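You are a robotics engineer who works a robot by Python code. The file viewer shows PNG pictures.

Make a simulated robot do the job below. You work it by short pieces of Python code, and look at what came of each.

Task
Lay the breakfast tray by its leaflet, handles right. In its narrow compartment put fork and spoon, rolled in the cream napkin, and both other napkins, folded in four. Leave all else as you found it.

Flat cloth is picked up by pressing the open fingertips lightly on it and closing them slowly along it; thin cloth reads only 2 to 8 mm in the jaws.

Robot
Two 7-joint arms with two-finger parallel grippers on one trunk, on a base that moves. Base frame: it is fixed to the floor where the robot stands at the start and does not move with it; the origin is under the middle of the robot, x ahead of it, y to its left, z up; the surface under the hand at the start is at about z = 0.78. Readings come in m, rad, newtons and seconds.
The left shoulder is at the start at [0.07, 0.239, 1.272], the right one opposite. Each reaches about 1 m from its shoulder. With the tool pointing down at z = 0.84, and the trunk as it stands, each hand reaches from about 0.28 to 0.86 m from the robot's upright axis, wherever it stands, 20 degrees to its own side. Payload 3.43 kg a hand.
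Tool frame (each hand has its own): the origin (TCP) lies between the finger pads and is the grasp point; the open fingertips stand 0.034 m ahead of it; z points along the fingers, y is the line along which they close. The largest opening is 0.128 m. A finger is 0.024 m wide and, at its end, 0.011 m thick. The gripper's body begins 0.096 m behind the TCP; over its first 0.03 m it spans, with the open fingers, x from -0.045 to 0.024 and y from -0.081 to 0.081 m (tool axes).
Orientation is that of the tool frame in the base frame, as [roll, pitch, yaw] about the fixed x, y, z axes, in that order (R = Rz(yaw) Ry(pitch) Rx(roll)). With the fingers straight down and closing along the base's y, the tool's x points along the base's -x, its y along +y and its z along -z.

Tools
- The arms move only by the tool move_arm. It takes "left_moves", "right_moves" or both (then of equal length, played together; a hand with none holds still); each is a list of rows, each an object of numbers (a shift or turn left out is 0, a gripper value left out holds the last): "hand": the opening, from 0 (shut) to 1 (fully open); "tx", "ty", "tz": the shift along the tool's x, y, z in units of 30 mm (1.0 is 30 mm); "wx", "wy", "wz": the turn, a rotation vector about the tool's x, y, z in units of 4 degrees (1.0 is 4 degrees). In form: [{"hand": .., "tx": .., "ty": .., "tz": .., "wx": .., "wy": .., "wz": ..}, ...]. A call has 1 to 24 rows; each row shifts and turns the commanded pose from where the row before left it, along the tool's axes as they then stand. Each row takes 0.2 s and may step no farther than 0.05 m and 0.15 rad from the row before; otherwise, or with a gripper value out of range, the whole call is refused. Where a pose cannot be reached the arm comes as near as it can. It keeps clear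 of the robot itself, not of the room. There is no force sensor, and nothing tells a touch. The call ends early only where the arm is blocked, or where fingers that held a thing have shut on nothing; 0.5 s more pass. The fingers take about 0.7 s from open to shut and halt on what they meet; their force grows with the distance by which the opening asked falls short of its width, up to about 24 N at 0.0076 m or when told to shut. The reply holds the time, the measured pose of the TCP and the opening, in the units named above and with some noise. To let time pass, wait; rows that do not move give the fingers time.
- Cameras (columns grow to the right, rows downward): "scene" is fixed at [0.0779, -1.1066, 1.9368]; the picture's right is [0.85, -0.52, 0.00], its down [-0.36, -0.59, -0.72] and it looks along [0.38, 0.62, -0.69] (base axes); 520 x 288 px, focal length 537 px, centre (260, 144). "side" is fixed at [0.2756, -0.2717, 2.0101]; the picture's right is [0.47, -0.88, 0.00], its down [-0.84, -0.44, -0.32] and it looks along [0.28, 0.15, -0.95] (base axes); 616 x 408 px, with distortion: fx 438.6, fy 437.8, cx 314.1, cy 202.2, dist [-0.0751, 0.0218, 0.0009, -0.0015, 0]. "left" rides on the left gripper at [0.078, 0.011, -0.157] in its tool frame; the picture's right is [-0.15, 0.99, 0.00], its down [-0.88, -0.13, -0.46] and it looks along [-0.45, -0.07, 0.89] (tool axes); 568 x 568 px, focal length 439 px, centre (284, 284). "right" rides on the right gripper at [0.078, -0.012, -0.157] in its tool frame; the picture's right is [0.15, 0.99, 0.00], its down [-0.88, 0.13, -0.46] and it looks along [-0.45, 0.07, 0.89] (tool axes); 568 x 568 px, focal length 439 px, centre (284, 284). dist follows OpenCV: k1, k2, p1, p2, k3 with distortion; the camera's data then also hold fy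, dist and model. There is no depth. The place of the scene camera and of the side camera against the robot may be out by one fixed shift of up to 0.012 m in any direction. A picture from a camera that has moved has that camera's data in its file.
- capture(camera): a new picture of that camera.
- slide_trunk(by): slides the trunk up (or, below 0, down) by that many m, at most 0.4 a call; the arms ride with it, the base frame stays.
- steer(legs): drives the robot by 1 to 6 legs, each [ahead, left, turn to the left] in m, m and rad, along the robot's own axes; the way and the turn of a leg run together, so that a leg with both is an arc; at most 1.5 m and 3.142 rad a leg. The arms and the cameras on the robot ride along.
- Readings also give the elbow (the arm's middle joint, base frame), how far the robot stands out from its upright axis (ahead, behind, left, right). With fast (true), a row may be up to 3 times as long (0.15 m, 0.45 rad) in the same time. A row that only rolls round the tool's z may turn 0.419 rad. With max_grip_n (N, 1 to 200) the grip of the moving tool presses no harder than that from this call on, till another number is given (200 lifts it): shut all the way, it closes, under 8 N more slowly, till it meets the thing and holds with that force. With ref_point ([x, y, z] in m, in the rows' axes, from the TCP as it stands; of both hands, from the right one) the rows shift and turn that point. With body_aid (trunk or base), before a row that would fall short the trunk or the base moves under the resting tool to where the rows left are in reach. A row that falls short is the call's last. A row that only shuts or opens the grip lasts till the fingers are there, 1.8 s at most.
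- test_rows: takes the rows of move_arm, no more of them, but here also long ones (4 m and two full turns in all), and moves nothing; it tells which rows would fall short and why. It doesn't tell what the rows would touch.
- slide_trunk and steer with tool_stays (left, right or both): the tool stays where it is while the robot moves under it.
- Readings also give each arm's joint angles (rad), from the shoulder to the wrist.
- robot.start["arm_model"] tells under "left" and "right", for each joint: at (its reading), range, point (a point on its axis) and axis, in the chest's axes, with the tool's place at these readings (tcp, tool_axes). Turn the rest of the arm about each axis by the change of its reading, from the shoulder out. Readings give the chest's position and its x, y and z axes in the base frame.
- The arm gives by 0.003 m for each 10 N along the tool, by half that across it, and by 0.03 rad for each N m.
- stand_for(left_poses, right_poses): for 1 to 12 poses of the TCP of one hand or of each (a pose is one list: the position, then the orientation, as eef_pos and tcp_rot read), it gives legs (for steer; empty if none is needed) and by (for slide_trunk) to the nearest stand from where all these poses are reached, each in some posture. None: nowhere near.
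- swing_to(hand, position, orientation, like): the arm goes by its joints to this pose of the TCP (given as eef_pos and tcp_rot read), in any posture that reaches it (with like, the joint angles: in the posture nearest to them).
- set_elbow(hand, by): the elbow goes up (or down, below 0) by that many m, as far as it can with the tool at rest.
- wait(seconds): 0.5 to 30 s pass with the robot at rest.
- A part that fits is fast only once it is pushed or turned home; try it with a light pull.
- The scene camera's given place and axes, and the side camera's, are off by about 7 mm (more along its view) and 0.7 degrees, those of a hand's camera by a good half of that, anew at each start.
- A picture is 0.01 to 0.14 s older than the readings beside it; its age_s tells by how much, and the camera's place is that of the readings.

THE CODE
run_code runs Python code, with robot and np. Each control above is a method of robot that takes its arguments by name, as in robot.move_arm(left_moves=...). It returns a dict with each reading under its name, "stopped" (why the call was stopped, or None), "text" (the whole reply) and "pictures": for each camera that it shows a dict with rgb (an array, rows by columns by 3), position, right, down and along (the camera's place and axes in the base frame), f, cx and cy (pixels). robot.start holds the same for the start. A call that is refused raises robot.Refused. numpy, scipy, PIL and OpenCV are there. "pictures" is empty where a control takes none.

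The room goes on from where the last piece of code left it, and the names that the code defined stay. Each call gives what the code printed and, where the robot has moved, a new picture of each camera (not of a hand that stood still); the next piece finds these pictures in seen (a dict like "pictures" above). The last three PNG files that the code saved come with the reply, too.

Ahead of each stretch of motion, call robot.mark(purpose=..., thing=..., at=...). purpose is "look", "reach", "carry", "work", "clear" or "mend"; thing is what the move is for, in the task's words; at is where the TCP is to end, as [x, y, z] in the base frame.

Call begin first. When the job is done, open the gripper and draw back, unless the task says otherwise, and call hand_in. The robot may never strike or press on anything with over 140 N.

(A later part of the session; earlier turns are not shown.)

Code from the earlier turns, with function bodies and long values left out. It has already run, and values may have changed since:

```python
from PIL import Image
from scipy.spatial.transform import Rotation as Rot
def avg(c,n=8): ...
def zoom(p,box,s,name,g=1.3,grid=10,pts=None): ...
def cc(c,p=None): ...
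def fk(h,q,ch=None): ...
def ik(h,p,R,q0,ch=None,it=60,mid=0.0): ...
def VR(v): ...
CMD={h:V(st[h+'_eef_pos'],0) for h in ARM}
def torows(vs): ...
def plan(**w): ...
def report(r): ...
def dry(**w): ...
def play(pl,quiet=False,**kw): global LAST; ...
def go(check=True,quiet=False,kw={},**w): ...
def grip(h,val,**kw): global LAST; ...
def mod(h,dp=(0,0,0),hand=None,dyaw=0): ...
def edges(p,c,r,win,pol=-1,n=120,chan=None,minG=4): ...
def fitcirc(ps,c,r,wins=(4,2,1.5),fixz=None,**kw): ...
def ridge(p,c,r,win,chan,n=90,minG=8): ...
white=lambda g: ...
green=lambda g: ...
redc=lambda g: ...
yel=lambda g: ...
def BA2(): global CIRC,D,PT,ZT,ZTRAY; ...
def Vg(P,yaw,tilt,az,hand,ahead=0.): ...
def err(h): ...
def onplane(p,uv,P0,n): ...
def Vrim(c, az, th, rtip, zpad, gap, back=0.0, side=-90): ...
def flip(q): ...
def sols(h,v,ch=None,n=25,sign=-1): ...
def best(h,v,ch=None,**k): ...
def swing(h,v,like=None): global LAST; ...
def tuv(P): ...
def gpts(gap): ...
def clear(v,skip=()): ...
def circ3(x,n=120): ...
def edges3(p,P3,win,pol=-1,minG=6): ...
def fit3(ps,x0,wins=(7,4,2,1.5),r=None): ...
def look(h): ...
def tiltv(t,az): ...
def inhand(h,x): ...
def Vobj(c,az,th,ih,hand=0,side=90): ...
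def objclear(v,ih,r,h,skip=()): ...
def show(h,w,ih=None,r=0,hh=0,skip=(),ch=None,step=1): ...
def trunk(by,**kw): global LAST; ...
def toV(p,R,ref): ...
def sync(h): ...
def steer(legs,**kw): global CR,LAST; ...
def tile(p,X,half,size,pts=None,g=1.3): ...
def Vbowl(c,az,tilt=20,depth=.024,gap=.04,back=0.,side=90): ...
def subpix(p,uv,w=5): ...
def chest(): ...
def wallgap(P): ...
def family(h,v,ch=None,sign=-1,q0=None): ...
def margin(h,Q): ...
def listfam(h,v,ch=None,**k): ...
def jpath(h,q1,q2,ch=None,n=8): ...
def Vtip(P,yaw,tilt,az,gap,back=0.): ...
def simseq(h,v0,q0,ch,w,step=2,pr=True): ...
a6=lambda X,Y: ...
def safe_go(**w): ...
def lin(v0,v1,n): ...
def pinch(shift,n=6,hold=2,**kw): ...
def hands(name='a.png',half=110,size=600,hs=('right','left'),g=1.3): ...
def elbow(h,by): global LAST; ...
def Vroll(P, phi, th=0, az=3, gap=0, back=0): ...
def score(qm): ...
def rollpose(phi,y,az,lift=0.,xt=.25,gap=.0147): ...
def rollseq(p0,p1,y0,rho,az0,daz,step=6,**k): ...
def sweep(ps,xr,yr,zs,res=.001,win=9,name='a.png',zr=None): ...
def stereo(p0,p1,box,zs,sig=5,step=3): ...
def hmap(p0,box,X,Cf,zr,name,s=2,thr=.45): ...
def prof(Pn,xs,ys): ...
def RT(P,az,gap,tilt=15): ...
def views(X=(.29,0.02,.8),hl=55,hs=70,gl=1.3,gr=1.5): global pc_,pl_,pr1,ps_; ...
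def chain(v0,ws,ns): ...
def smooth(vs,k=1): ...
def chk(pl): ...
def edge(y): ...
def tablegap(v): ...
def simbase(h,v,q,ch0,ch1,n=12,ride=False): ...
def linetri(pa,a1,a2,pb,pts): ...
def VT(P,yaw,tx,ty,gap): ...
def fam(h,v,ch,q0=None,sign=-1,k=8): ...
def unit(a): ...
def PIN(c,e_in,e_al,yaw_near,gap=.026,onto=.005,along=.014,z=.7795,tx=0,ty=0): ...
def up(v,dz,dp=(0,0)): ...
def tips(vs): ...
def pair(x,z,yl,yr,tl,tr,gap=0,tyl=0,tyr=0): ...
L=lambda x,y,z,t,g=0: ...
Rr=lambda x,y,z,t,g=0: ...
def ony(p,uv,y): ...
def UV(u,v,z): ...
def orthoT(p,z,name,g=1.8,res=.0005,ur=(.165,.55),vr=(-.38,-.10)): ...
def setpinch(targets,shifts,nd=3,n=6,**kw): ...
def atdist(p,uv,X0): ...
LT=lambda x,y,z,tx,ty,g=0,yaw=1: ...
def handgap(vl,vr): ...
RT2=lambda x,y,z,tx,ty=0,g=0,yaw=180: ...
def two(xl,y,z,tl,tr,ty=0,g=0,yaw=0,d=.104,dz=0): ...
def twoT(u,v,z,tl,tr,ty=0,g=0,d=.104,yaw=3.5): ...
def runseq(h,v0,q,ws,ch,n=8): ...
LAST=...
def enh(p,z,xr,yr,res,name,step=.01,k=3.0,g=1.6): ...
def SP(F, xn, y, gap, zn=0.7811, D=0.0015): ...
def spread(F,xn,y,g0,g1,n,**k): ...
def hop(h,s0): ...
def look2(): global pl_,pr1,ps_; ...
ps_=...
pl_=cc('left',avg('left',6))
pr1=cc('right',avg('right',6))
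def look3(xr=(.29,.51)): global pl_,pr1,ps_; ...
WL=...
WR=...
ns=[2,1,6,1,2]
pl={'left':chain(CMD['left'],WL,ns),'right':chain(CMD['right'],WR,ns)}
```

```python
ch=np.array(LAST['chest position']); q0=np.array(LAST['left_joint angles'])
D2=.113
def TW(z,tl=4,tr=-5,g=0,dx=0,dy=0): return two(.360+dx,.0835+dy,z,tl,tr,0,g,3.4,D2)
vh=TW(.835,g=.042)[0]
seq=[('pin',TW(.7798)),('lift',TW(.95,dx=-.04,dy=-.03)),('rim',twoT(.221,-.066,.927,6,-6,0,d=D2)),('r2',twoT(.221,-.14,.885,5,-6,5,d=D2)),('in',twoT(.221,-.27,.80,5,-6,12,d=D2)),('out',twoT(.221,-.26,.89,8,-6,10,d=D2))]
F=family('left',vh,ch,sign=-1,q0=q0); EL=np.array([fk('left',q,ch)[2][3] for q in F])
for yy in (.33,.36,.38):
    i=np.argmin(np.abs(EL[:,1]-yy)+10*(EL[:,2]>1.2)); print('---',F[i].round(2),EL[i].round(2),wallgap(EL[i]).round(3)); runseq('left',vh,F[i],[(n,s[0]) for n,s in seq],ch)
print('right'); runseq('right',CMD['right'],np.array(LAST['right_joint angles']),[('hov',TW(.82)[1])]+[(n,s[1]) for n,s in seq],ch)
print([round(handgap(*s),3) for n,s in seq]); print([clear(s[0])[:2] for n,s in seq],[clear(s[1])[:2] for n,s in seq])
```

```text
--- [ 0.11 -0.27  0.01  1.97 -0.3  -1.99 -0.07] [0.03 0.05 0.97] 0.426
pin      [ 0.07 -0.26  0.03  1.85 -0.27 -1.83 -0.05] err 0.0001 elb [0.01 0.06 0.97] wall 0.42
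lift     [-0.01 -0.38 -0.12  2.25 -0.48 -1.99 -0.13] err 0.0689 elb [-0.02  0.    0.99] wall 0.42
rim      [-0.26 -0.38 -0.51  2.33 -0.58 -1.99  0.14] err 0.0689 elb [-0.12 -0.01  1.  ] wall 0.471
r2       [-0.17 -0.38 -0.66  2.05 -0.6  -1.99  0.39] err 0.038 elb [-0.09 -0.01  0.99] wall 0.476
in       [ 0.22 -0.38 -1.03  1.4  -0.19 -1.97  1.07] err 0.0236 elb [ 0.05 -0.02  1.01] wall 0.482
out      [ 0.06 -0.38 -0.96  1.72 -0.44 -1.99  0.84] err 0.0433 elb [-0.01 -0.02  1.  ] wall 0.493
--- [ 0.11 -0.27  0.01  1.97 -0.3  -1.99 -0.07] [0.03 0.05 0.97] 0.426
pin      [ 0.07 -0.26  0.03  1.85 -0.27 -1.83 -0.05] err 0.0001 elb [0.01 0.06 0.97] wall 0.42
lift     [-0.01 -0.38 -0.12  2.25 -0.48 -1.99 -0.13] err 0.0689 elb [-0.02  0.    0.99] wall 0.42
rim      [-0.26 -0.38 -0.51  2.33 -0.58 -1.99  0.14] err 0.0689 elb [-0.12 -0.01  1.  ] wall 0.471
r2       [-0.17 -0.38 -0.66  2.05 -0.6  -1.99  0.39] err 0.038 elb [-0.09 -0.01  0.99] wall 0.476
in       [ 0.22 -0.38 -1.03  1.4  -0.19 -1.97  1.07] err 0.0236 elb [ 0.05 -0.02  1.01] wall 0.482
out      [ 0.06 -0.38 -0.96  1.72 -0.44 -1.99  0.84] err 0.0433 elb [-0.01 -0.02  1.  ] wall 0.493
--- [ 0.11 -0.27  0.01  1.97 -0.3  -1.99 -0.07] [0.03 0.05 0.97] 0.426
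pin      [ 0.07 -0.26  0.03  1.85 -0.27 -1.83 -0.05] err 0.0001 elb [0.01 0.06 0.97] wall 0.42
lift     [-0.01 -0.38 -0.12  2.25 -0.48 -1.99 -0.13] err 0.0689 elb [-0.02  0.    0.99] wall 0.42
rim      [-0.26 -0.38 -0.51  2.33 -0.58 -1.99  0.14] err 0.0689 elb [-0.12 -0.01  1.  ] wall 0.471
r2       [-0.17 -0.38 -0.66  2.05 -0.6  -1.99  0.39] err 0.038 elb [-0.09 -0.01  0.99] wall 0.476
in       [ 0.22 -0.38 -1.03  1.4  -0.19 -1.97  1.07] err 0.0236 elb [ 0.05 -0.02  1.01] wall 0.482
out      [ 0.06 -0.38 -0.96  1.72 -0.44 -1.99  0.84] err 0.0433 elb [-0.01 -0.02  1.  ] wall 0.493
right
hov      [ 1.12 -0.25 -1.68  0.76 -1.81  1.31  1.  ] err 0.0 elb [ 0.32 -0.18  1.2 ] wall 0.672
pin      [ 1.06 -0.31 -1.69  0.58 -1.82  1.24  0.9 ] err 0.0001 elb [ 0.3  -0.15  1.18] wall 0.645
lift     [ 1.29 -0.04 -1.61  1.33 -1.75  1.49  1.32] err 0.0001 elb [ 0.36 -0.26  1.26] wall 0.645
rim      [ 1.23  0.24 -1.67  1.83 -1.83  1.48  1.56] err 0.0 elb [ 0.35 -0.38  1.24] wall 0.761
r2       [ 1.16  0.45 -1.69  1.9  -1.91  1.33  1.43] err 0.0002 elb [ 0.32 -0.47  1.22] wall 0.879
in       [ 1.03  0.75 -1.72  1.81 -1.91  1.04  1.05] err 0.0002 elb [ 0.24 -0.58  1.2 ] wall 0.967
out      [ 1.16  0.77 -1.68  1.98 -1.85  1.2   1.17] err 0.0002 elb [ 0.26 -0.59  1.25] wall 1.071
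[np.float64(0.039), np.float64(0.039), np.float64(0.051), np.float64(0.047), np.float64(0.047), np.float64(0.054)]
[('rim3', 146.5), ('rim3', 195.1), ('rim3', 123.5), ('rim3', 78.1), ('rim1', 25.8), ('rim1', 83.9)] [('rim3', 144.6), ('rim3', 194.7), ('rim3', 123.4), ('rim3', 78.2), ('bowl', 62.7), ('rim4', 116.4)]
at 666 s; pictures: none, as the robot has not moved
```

```python
qs=ik('left',vh[:3],VR(vh),np.array([0.78,0.61,-1.44,1.82,0.78,-1.39,1.24]),ch)[0]
F=family('left',vh,ch,sign=-1,q0=qs); EL=np.array([fk('left',q,ch)[2][3] for q in F])
for yy in (.33,.355,.375):
    i=np.argmin(np.abs(EL[:,1]-yy)+10*(EL[:,2]>1.2)); print('---',F[i].round(2),EL[i].round(2),wallgap(EL[i]).round(3)); runseq('left',vh,F[i],[(n,s[0]) for n,s in seq],ch)
i=np.argmin(np.abs(EL[:,1]-.355)+10*(EL[:,2]>1.2)); qh=F[i]; v_=CMD['left'].copy()
for t in np.linspace(0,1,9):
    q=q0+(qh-q0)*t; P,R,J=fk('left',q,ch)[:3]; v_=toV(P,R,v_); print((P+R[:,2]*.034).round(3),R[:,2].round(2),J[3].round(2),round(handgap(v_,CMD['right']),3))
```

```text
--- [ 0.38  0.44 -0.77  1.97  0.55 -1.85  0.94] [0.12 0.33 1.02] 0.154
pin      [ 0.34  0.43 -0.8   1.85  0.5  -1.71  0.9 ] err 0.0001 elb [0.11 0.33 1.01] wall 0.154
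lift     [ 0.7   0.52 -1.03  2.24  0.89 -1.98  1.4 ] err 0.0001 elb [0.21 0.36 1.1 ] wall 0.133
rim      [ 0.78  0.3  -1.43  2.32  0.79 -1.99  1.84] err 0.0001 elb [0.25 0.26 1.09] wall 0.133
r2       [ 0.77  0.1  -1.51  2.03  0.75 -1.98  1.83] err 0.0002 elb [0.25 0.18 1.07] wall 0.229
in       [ 0.73 -0.26 -1.62  1.4   0.67 -1.82  1.71] err 0.0002 elb [0.22 0.03 1.08] wall 0.316
out      [ 0.82 -0.23 -1.57  1.66  0.75 -1.99  1.84] err 0.0002 elb [0.25 0.04 1.1 ] wall 0.454
--- [ 0.5   0.53 -0.94  1.97  0.66 -1.76  1.08] [0.15 0.36 1.05] 0.126
pin      [ 0.45  0.51 -0.98  1.85  0.6  -1.63  1.04] err 0.0001 elb [0.14 0.35 1.04] wall 0.126
lift     [ 0.7   0.52 -1.03  2.24  0.89 -1.98  1.4 ] err 0.0001 elb [0.21 0.36 1.1 ] wall 0.13
rim      [ 0.78  0.3  -1.43  2.32  0.79 -1.99  1.84] err 0.0001 elb [0.25 0.26 1.09] wall 0.133
r2       [ 0.77  0.1  -1.51  2.03  0.75 -1.98  1.83] err 0.0002 elb [0.25 0.18 1.07] wall 0.229
in       [ 0.73 -0.26 -1.62  1.4   0.67 -1.82  1.71] err 0.0002 elb [0.22 0.03 1.08] wall 0.316
out      [ 0.82 -0.23 -1.57  1.66  0.75 -1.99  1.84] err 0.0002 elb [0.25 0.04 1.1 ] wall 0.454
--- [ 0.58  0.57 -1.07  1.97  0.72 -1.69  1.17] [0.17 0.38 1.08] 0.111
pin      [ 0.53  0.56 -1.1   1.85  0.66 -1.57  1.12] err 0.0001 elb [0.16 0.37 1.06] wall 0.111
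lift     [ 0.7   0.52 -1.03  2.24  0.89 -1.99  1.4 ] err 0.0001 elb [0.21 0.36 1.1 ] wall 0.116
rim      [ 0.78  0.3  -1.43  2.32  0.79 -1.99  1.84] err 0.0 elb [0.25 0.26 1.09] wall 0.133
r2       [ 0.77  0.1  -1.51  2.03  0.75 -1.98  1.83] err 0.0002 elb [0.25 0.18 1.07] wall 0.229
in       [ 0.73 -0.26 -1.62  1.4   0.67 -1.82  1.71] err 0.0002 elb [0.22 0.03 1.08] wall 0.316
out      [ 0.82 -0.23 -1.57  1.66  0.75 -1.99  1.84] err 0.0002 elb [0.25 0.04 1.1 ] wall 0.454
[0.45  0.212 0.816] [ 0.09  0.   -1.  ] [0.11 0.16 0.98] 0.112
[0.478 0.193 0.844] [ 0.17  0.01 -0.99] [0.12 0.19 0.99] 0.092
[0.494 0.169 0.866] [ 0.23  0.01 -0.97] [0.13 0.21 0.99] 0.068
[0.498 0.143 0.879] [ 0.26 -0.   -0.97] [0.14 0.24 1.  ] 0.046
[0.491 0.119 0.884] [ 0.27 -0.01 -0.96] [0.14 0.26 1.01] 0.027
[0.472 0.098 0.881] [ 0.25 -0.03 -0.97] [0.15 0.29 1.02] 0.013
[0.443 0.085 0.87 ] [ 0.21 -0.03 -0.98] [0.15 0.31 1.03] 0.003
[0.406 0.079 0.854] [ 0.15 -0.02 -0.99] [0.15 0.34 1.04] 0.001
[0.36  0.084 0.835] [ 0.07  0.   -1.  ] [0.15 0.36 1.05] 0.023
at 666 s; pictures: none, as the robot has not moved
```

```python
vi=LT(.375,.165,.835,6,0,.042,3.4)
qs=ik('left',vi[:3],VR(vi),qh,ch)[0]; F=family('left',vi,ch,sign=-1,q0=qs); EL=np.array([fk('left',q,ch)[2][3] for q in F])
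for yy in (.34,.365):
    i=np.argmin(np.abs(EL[:,1]-yy)+10*(EL[:,2]>1.2)); qi=F[i]; print('---',qi.round(2),EL[i].round(2),wallgap(EL[i]).round(3)); v_=CMD['left'].copy()
    for t in np.linspace(0,1,6):
        q=q0+(qi-q0)*t; P,R,J=fk('left',q,ch)[:3]; v_=toV(P,R,v_); print((P+R[:,2]*.034).round(3),R[:,2].round(2),J[3].round(2),round(handgap(v_,CMD['right']),3))
    runseq('left',vi,qi,[('hov',TW(.81,g=.042)[0])]+[(n,s[0]) for n,s in seq[:3]],ch)
```

```text
--- [ 0.24  0.45 -0.47  1.98  0.48 -1.86  0.66] [0.07 0.34 1.01] 0.141
[0.45  0.212 0.816] [ 0.09  0.   -1.  ] [0.11 0.16 0.98] 0.112
[0.459 0.21  0.834] [ 0.14  0.02 -0.99] [0.1  0.2  0.98] 0.107
[0.456 0.201 0.845] [ 0.18  0.02 -0.98] [0.1  0.24 0.98] 0.098
[0.442 0.188 0.848] [ 0.18  0.02 -0.98] [0.09 0.27 0.99] 0.087
[0.415 0.175 0.844] [ 0.16  0.01 -0.99] [0.08 0.31 1.  ] 0.076
[0.375 0.165 0.835] [ 0.1   0.   -0.99] [0.07 0.34 1.01] 0.07
hov      [ 0.25  0.31 -0.58  1.92  0.37 -1.88  0.73] err 0.0001 elb [0.08 0.28 0.99] wall 0.141
pin      [ 0.23  0.31 -0.6   1.85  0.35 -1.8   0.72] err 0.0001 elb [0.07 0.28 0.98] wall 0.2
lift     [ 0.7   0.52 -1.03  2.24  0.89 -1.98  1.4 ] err 0.0001 elb [0.21 0.36 1.1 ] wall 0.133
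rim      [ 0.78  0.3  -1.43  2.32  0.79 -1.99  1.84] err 0.0001 elb [0.25 0.26 1.09] wall 0.133
--- [ 0.29  0.53 -0.57  1.98  0.56 -1.8   0.76] [0.09 0.37 1.03] 0.114
[0.45  0.212 0.816] [ 0.09  0.   -1.  ] [0.11 0.16 0.98] 0.112
[0.467 0.209 0.84 ] [ 0.16  0.02 -0.99] [0.11 0.21 0.98] 0.106
[0.468 0.198 0.853] [ 0.21  0.03 -0.98] [0.11 0.25 0.99] 0.095
[0.454 0.184 0.856] [ 0.21  0.02 -0.98] [0.1  0.29 1.  ] 0.082
[0.422 0.171 0.849] [ 0.18  0.   -0.98] [0.09 0.33 1.01] 0.072
[0.375 0.165 0.835] [ 0.1   0.   -0.99] [0.09 0.37 1.03] 0.07
hov      [ 0.3   0.38 -0.68  1.92  0.46 -1.84  0.83] err 0.0001 elb [0.1  0.31 1.  ] wall 0.114
pin      [ 0.28  0.38 -0.7   1.85  0.43 -1.76  0.82] err 0.0001 elb [0.09 0.3  1.  ] wall 0.176
lift     [ 0.7   0.52 -1.03  2.24  0.89 -1.98  1.4 ] err 0.0 elb [0.21 0.36 1.1 ] wall 0.133
rim      [ 0.78  0.3  -1.43  2.32  0.79 -1.99  1.84] err 0.0001 elb [0.25 0.26 1.09] wall 0.133
at 666 s; pictures: none, as the robot has not moved
```

```python
i=np.argmin(np.abs(EL[:,1]-.357)+10*(EL[:,2]>1.2)); qi=F[i]
hL,hR=TW(.808,g=.042)
robot.mark(purpose='reach',thing='blue napkin',at=list(hL[:3]))
r=robot.swing_to(hand='left',position=list(vi[:3]),orientation=list(Rot.from_matrix(VR(vi)).as_euler('xyz')),like=list(qi)); LAST=r; CMD['left']=vi.copy(); report(r)
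mR=RT2(.474,.02,.815,-5,0,.042,182); mL=LT(.360,.135,.822,4.5,0,.042,3.4)
pl={'left':smooth(chain(CMD['left'],[mL,hL],[2,3]),1),'right':smooth(chain(CMD['right'],[mR,hR],[2,3]),1)}
g_=min(handgap(a,b) for a,b in zip(pl['left'],pl['right'])); print(g_)
if chk(pl) and g_>.03:
    play(pl,max_grip_n=8)
    pl_=cc('left',avg('left',6)); pr1=cc('right',avg('right',6))
    a=enh(pl_,.783,(.30,.50),(-.02,.18),.00025,None); b=enh(pr1,.783,(.32,.52),(-.01,.19),.00025,None)
    Image.fromarray(np.hstack([a[:800],b[:800]])).save('a.png')
```

```text
left [0.3714 0.1649 0.869 ] err mm [-0.  -0.1  0.2] deg [ 0.   0.1 -0.1] gap 0.0422 q [ 0.26  0.49 -0.52  1.99  0.52 -1.84  0.71] elb [0.077, 0.353, 1.016]
right [ 0.4669 -0.0289  0.8527] err mm [-0.1  0.1  0.7] deg [ 0.1  0.1 -0. ] gap 0.0424 q [ 1.15  0.11 -1.73  1.3  -1.94  1.28  1.28] elb [0.343, -0.327, 1.2]
t 668.4 chest [-0.1122, -0.074, 1.381] stopped None
0.03780911087036741
every row is in reach
left ik 0.0 q [ 0.28  0.34 -0.63  1.91  0.41 -1.86  0.78] dq 0.03 wall 0.127 step 0.018 0.013 ('rim3', 139.5, 'zf', 0.809, 'zb', 0.9357) zb 0.9357
right ik 0.0 q [ 1.1  -0.26 -1.69  0.71 -1.81  1.29  0.97] dq 0.13 wall 0.665 step 0.025 0.047 ('rim3', 23.3, 'zf', 0.82, 'zb', 0.948) zb 0.9351
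left [0.3577 0.0835 0.842 ] err mm [0.1 0.  0.1] deg [ 0.   0.3 -0.1] gap 0.0422 q [ 0.27  0.34 -0.63  1.92  0.42 -1.86  0.78] elb [0.087, 0.291, 0.994]
right [0.4758 0.0904 0.8424] err mm [0.  0.2 0.5] deg [ 0.1  0.1 -0.1] gap 0.0424 q [ 1.11 -0.25 -1.68  0.74 -1.81  1.29  0.99] elb [0.315, -0.175, 1.196]
t 669.9 chest [-0.1122, -0.0737, 1.381] stopped None
at 670 s; pictures: scene, right, left, side, a.png
```

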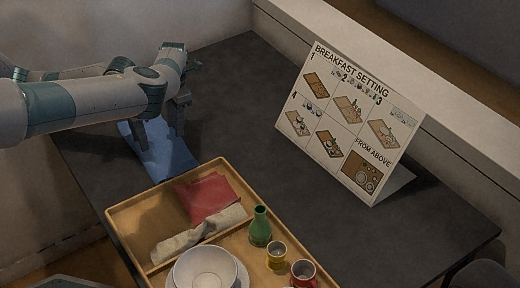

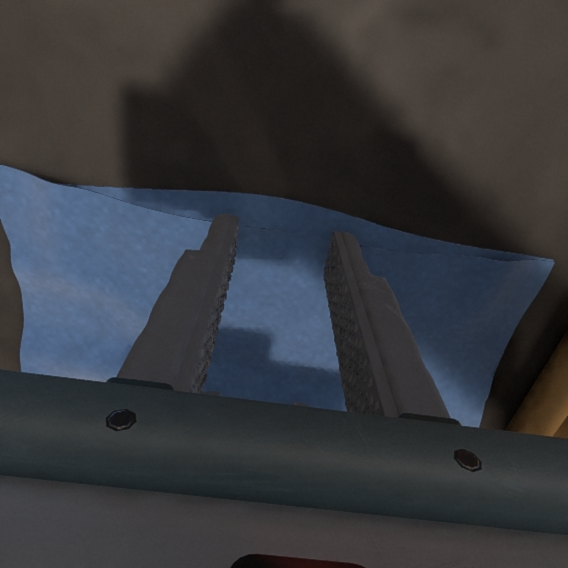

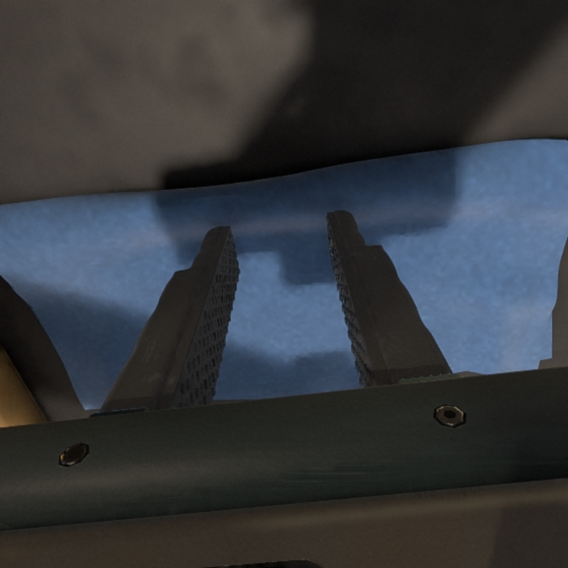

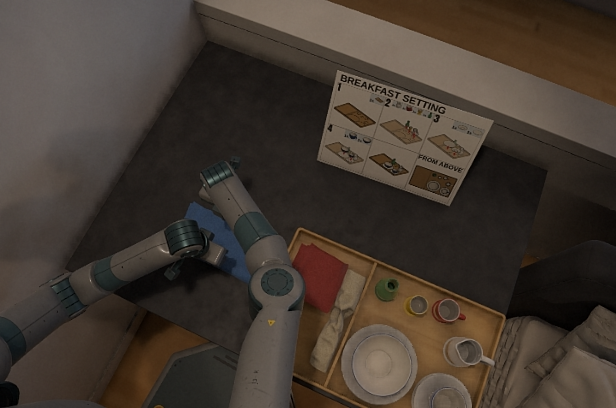

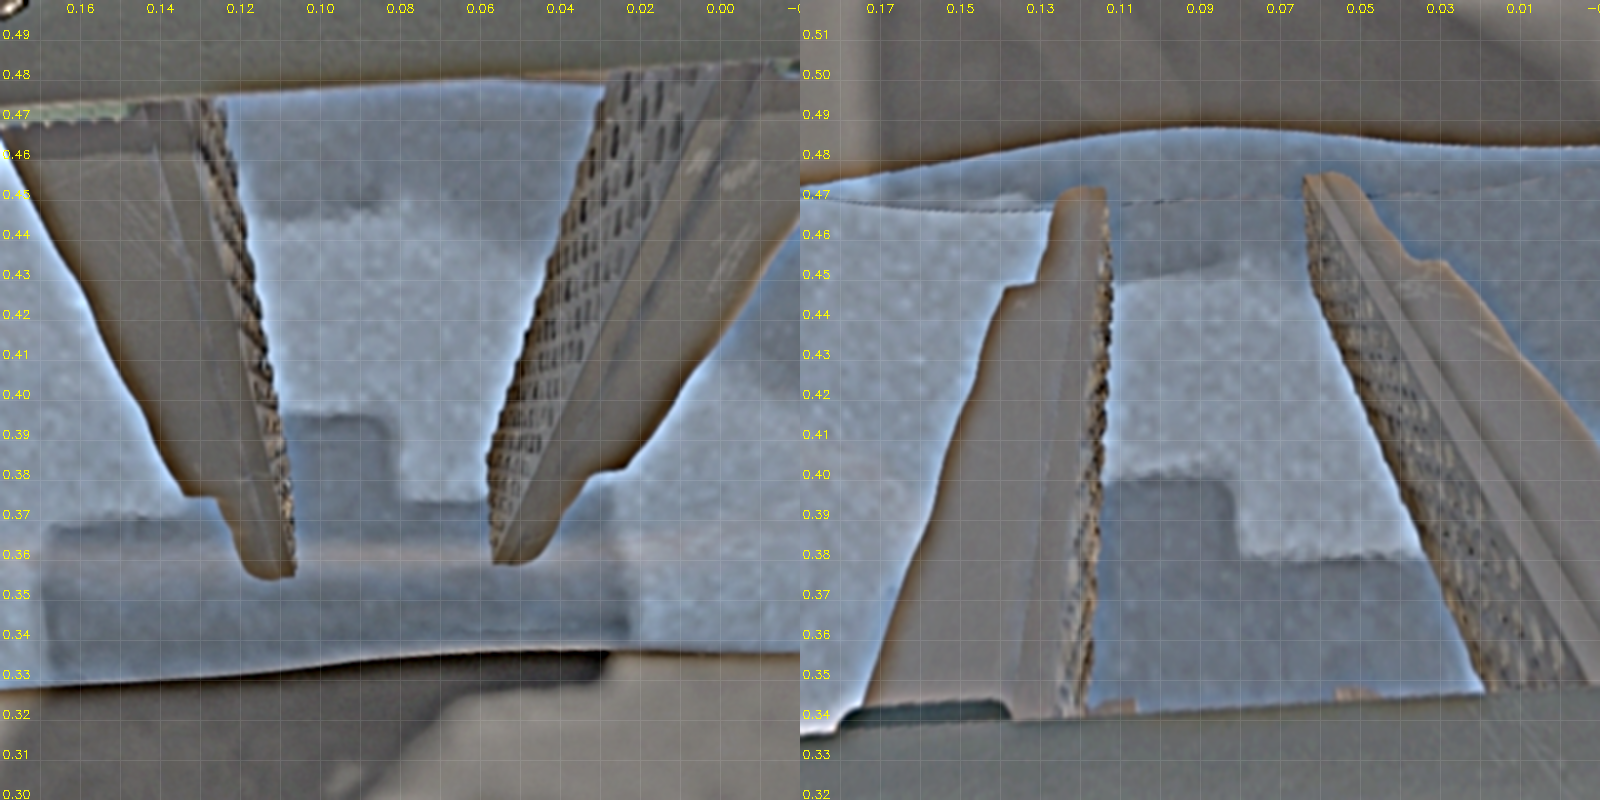

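```python
vL=TW(.7802,g=.044)[0]; vR=TW(.7795,g=.044)[1]
pl={'left':lin(CMD['left'],vL,2),'right':lin(CMD['right'],vR,2)}
if chk(pl):
    robot.mark(purpose='reach',thing='blue napkin',at=list(vL[:3]))
    setpinch({'left':vL,'right':vR},{'left':np.zeros(3),'right':np.zeros(3)},2,8,max_grip_n=8)
    views((.41,.09,.79),60,70,1.6,1.8)
```

```text
every row is in reach
left ik 0.0 q [ 0.26  0.34 -0.64  1.85  0.39 -1.78  0.76] dq 0.04 wall 0.189 step 0.014 0.0 ('rim3', 133.4, 'zf', 0.7812, 'zb', 0.9079) zb 0.9079
right ik 0.0001 q [ 1.06 -0.31 -1.69  0.58 -1.81  1.24  0.9 ] dq 0.07 wall 0.644 step 0.014 0.0 ('rim3', 132.5, 'zf', 0.7803, 'zb', 0.9066) zb 0.9066
left [0.3585 0.0835 0.8166] err mm [0.9 0.  2.5] deg [ 0.   0.1 -0.1] gap 0.0061 q [ 0.25  0.34 -0.64  1.87  0.39 -1.79  0.76] elb [0.08, 0.29, 0.991]
right [0.4756 0.0918 0.8161] err mm [-0.2  1.6  2.7] deg [ 0.  -0.1  0.1] gap 0.0048 q [ 1.06 -0.3  -1.7   0.61 -1.82  1.25  0.92] elb [0.3, -0.156, 1.184]
t 675.4 chest [-0.1125, -0.0737, 1.3808] stopped stopped in row 10 (left hand): the held thing left the tool; the commanded pose is now the measured one
t: 675.4
left_eef_pos: [0.3585, 0.0835, 0.8166]
left_tcp_rot: [-3.138, 0.068, -3.084]
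left_finger_gap: 0.0061
left_joint angles: [0.253, 0.342, -0.639, 1.866, 0.391, -1.794, 0.764]
left_elbow: [0.08, 0.29, 0.991]
right_eef_pos: [0.4756, 0.0918, 0.8161]
right_tcp_rot: [-3.136, 0.085, 0.061]
right_finger_gap: 0.0048
right_joint angles: [1.065, -0.302, -1.695, 0.613, -1.819, 1.25, 0.923]
right_elbow: [0.3, -0.156, 1.184]
left joints allow a turn about the tool's z of: [4.887, -1.92]
right joints allow a turn about the tool's z of: [2.094, -3.84]
trunk travel left (down, up): [-0.861, 0.079]
robot x, y, heading: [-0.1182, -0.0738, 0.001]
stands out: [0.71, 0.3, 0.44, 0.31]
chest position: [-0.1125, -0.0737, 1.3808]
chest axes: [[1.0, 0.003, -0.0035], [-0.003, 1.0, -0.0013], [0.0035, 0.0013, 1.0]]
stopped in row 10 (left hand): the held thing left the tool; the commanded pose is now the measured one
Traceback (most recent call last):
  File "code309", line 5, in <module>
    setpinch({'left':vL,'right':vR},{'left':np.zeros(3),'right':np.zeros(3)},2,8,max_grip_n=8)
    ~~~~~~~~^^^^^^^^^^^^^^^^^^^^^^^^^^^^^^^^^^^^^^^^^^^^^^^^^^^^^^^^^^^^^^^^^^^^^^^^^^^^^^^^^^
  File "code206", line 6, in setpinch
    return play(pl,**kw)
  File "code10", line 61, in play
    report(r); print(r['text']); raise RuntimeError('stopped')
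                                 ^^^^^^^^^^^^^^^^^^^^^^^^^^^^^
RuntimeError: stopped
at 675 s; pictures: scene, right, left, side
```

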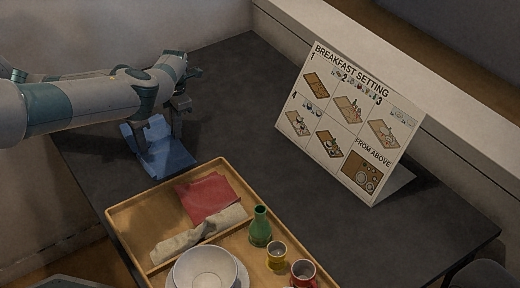

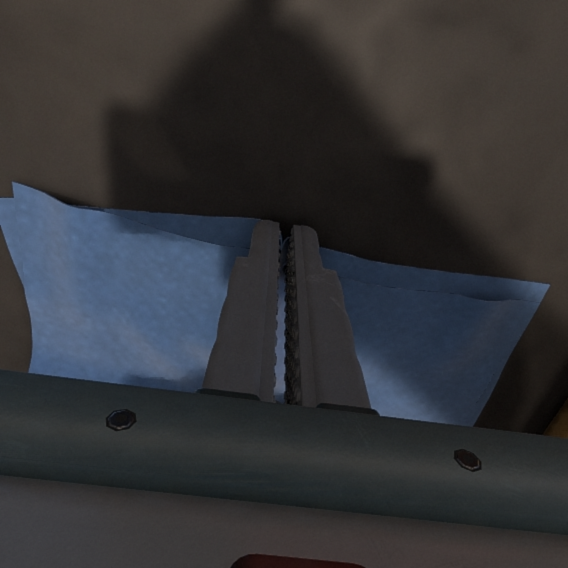

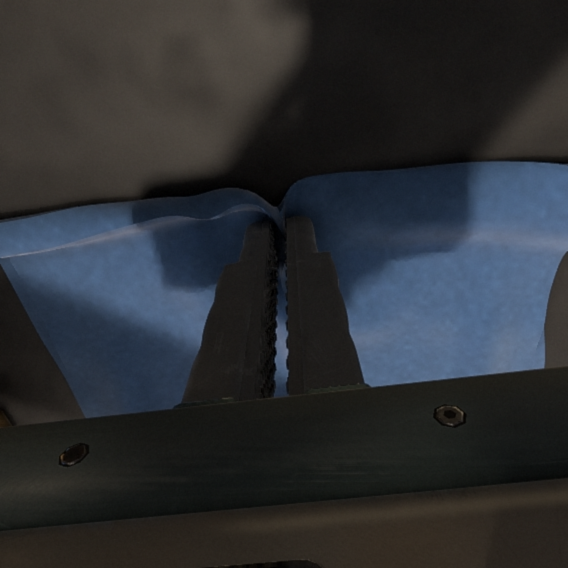

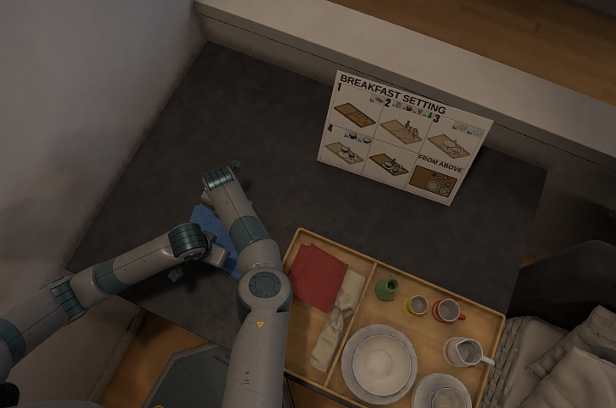

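```python
for h in ('left','right'): sync(h)
print(CMD)
pl_=cc('left',avg('left',6)); pr1=cc('right',avg('right',6)); pc_=cc('scene',avg('scene',8))
zoom(pl_,(180,150,380,350),4,'x.png',2.8,grid=20); a=np.array(Image.open('x.png'))
zoom(pr1,(190,170,390,370),4,'x.png',2.8,grid=20); b=np.array(Image.open('x.png'))
Image.fromarray(np.hstack([a,b])).save('a.png')
zoom(pc_,(115,105,205,185),10,'b.png',2.2,grid=10)
a=enh(pl_,.783,(.30,.50),(-.09,.26),.0005,None); b=enh(pr1,.783,(.34,.54),(-.09,.26),.0005,None)
Image.fromarray(np.vstack([a[:400],b[:400]])).save('c.png')
```

```text
{'left': array([0.3585    , 0.0835    , 0.8166    , 3.29281458, 3.90149419,
       0.01860144, 0.        ]), 'right': array([ 4.75600000e-01,  9.18000000e-02,  8.16100000e-01,  1.83481416e+02,
       -4.88059042e+00,  2.33336089e-02,  0.00000000e+00])}
at 676 s; pictures: a.png, b.png, c.png
```

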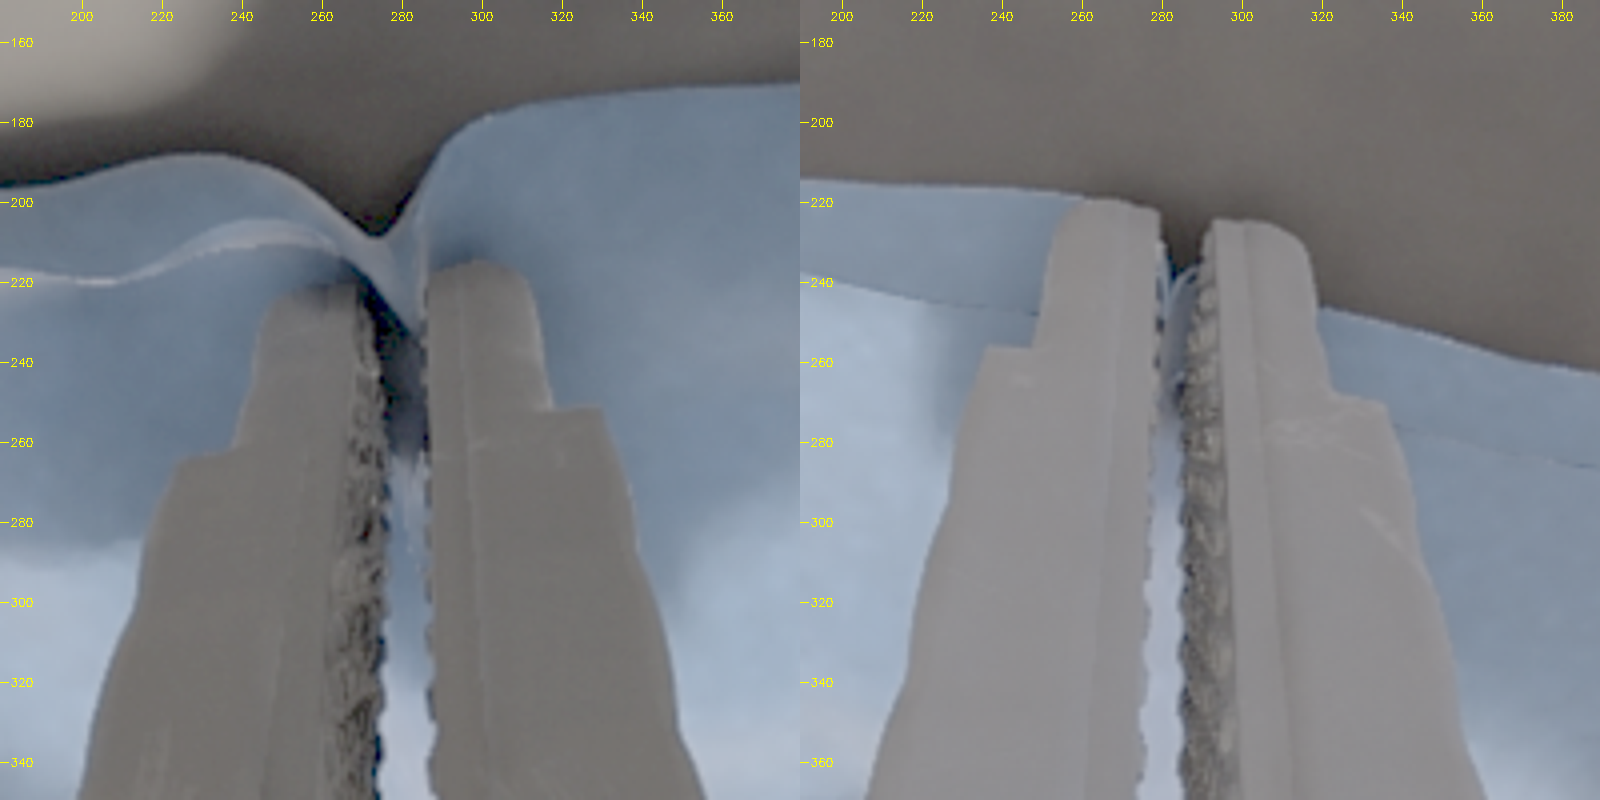

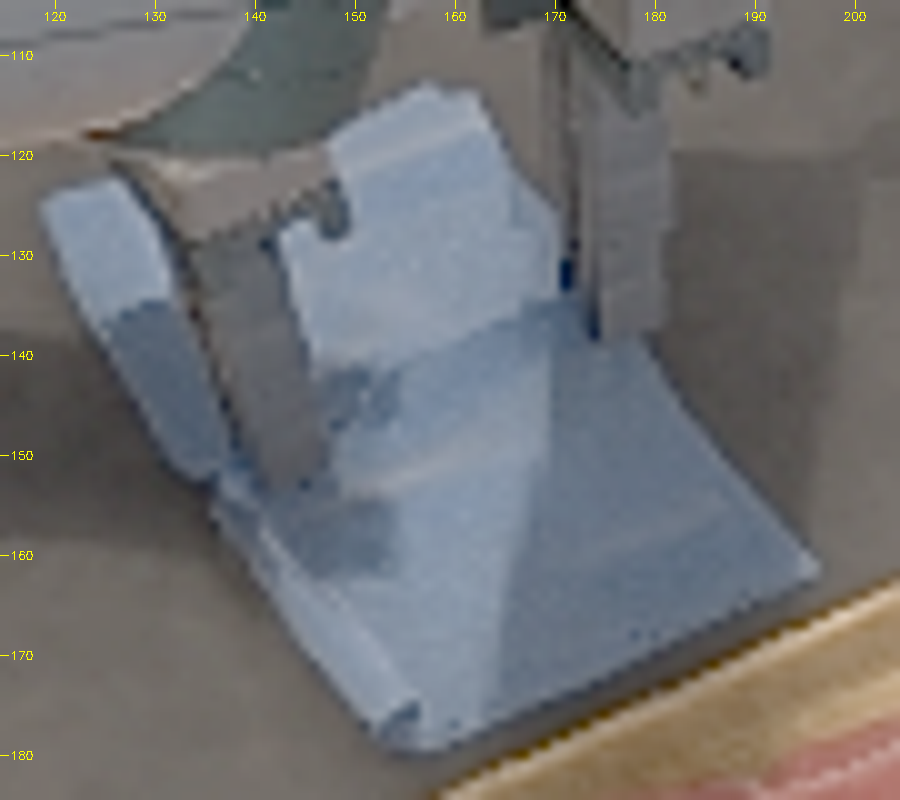

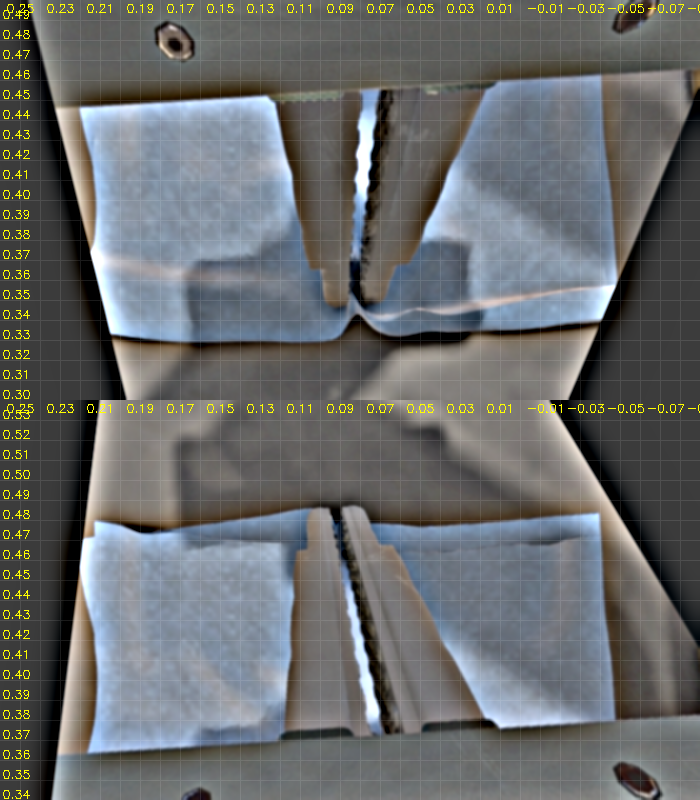

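```python
for h in CMD: CMD[h][6]=0
pl={h:np.array([CMD[h]]*4) for h in CMD}
robot.mark(purpose='reach',thing='blue napkin',at=list(CMD['left'][:3]))
play(pl,max_grip_n=8)
pl_=cc('left',avg('left',4)); pr1=cc('right',avg('right',4))
zoom(pl_,(180,150,380,350),4,'x.png',2.8,grid=20); a=np.array(Image.open('x.png'))
zoom(pr1,(190,170,390,370),4,'x.png',2.8,grid=20); b=np.array(Image.open('x.png'))
Image.fromarray(np.hstack([a,b])).save('a.png')
```

```text
left [0.3584 0.0836 0.8167] err mm [-0.1  0.1  0.1] deg [ 0.1 -0.1  0. ] gap 0.0029 q [ 0.25  0.34 -0.64  1.87  0.39 -1.79  0.76] elb [0.08, 0.29, 0.991]
right [0.4752 0.0917 0.8162] err mm [-0.4 -0.1  0.1] deg [ 0.2  0.1 -0. ] gap 0.0034 q [ 1.06 -0.3  -1.69  0.62 -1.82  1.25  0.92] elb [0.301, -0.158, 1.184]
t 677.0 chest [-0.1128, -0.0736, 1.381] stopped None
at 677 s; pictures: scene, left, side, x.png, a.png
```

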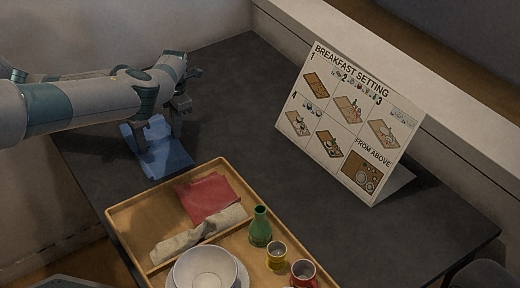

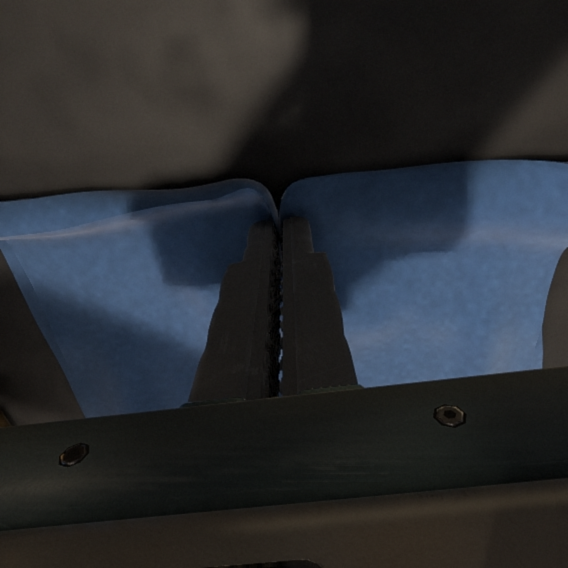

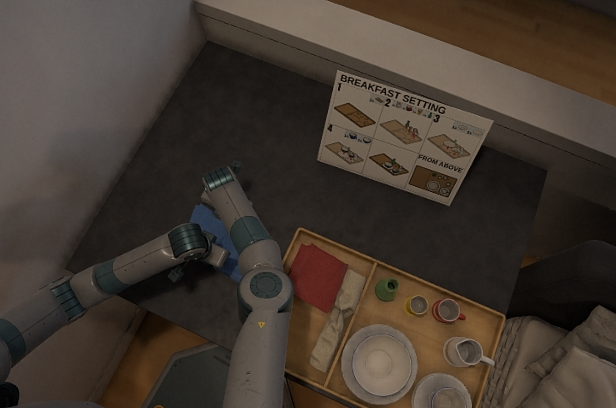

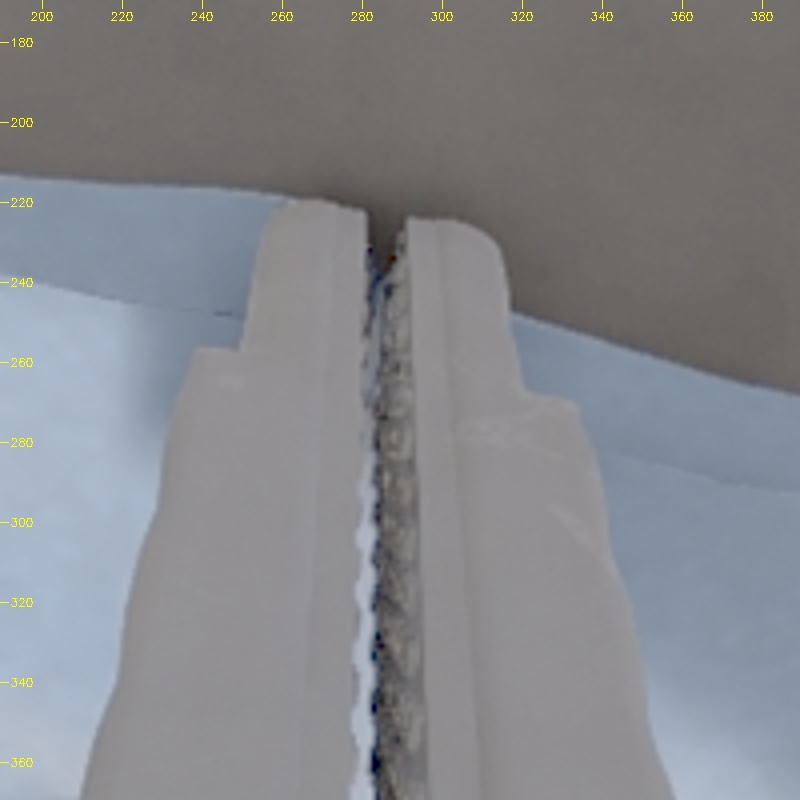

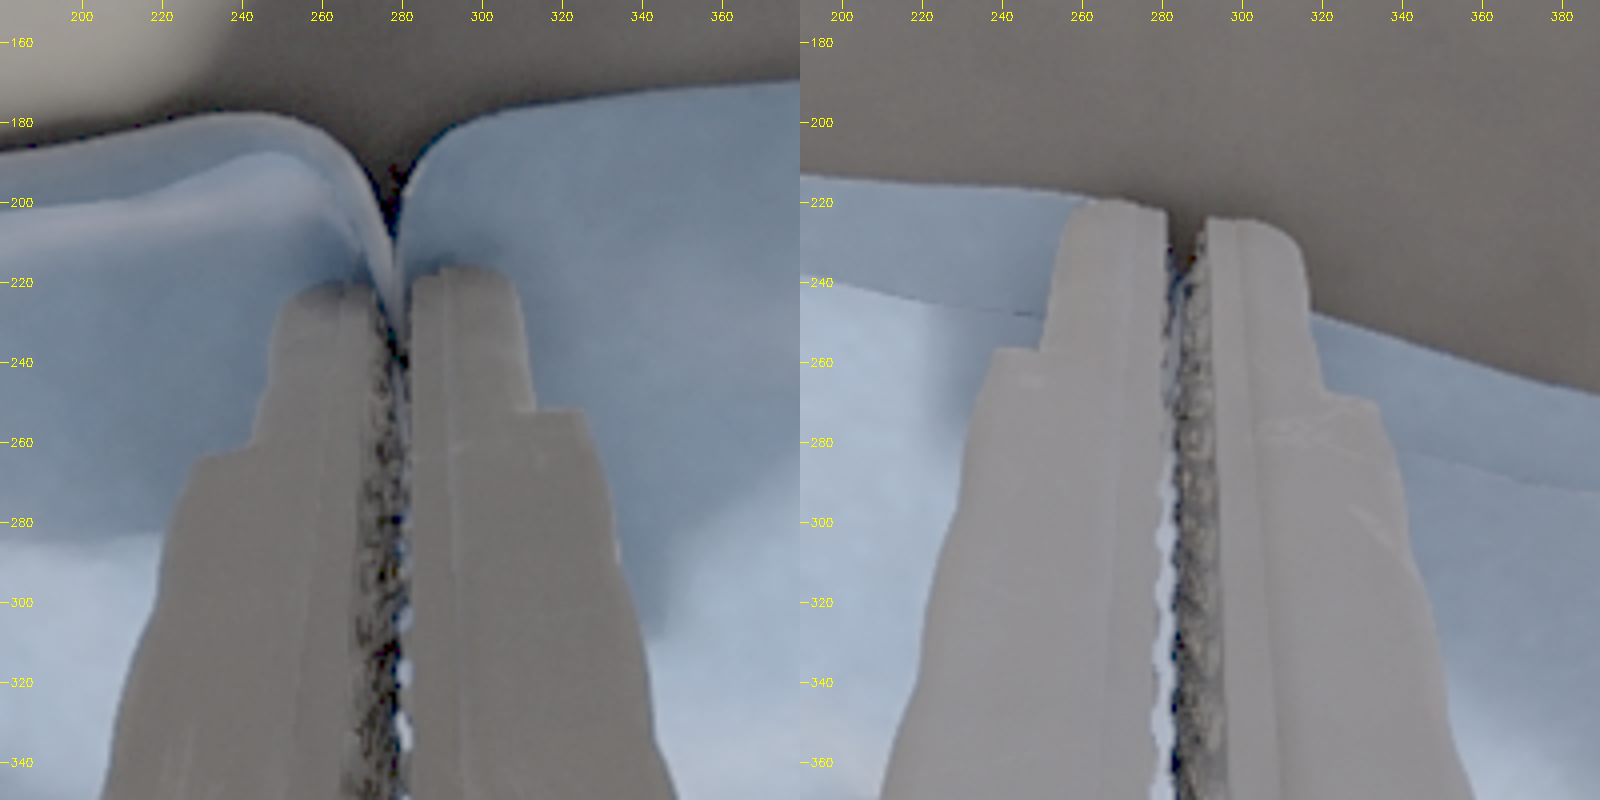

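```python
def TW(z,tl=4,tr=-5,g=0,dx=0,dy=0,ty=0): return two(.3607+dx,.0837+dy,z,tl,tr,ty,g,3.8,.112)
W=[TW(.80),TW(.88,5,-5,dx=-.008,dy=-.003),TW(.94,7,-4,dx=-.035,dy=-.02)]
pl={h:smooth(chain(CMD[h],[w[k] for w in W],[2,4,4]),1) for k,h in enumerate(('left','right'))}
print(min(handgap(a,b) for a,b in zip(pl['left'],pl['right'])))
if chk(pl):
    robot.mark(purpose='work',thing='blue napkin',at=list(W[-1][0][:3]))
    play(pl,max_grip_n=8); views((.38,.065,.87),60,70,1.6,1.8)
```

```text
0.03752000498670115
every row is in reach
left ik 0.0001 q [ 0.63  0.53 -0.98  2.26  0.78 -1.99  1.33] dq 0.13 wall 0.128 step 0.02 0.009 ('rim3', 148.5, 'zf', 0.7838, 'zb', 0.9105) zb 0.9105
right ik 0.0002 q [ 1.28 -0.07 -1.63  1.28 -1.77  1.47  1.3 ] dq 0.08 wall 0.645 step 0.02 0.004 ('rim3', 147.5, 'zf', 0.7831, 'zb', 0.9094) zb 0.9094
left [0.3211 0.0634 0.9726] err mm [-0.5 -0.3 -1.1] deg [ 0.3 -0.1  0.1] gap 0.0021 q [ 0.6   0.52 -0.95  2.27  0.76 -2.02  1.32] elb [0.183, 0.352, 1.072]
right [0.4398 0.0709 0.9735] err mm [-0.  -0.2 -0.4] deg [-0.2  0.1  0.1] gap 0.0034 q [ 1.28 -0.07 -1.63  1.3  -1.77  1.47  1.31] elb [0.36, -0.252, 1.259]
t 679.6 chest [-0.1117, -0.0737, 1.3811] stopped None
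at 680 s; pictures: scene, right, left, side, a.png
```

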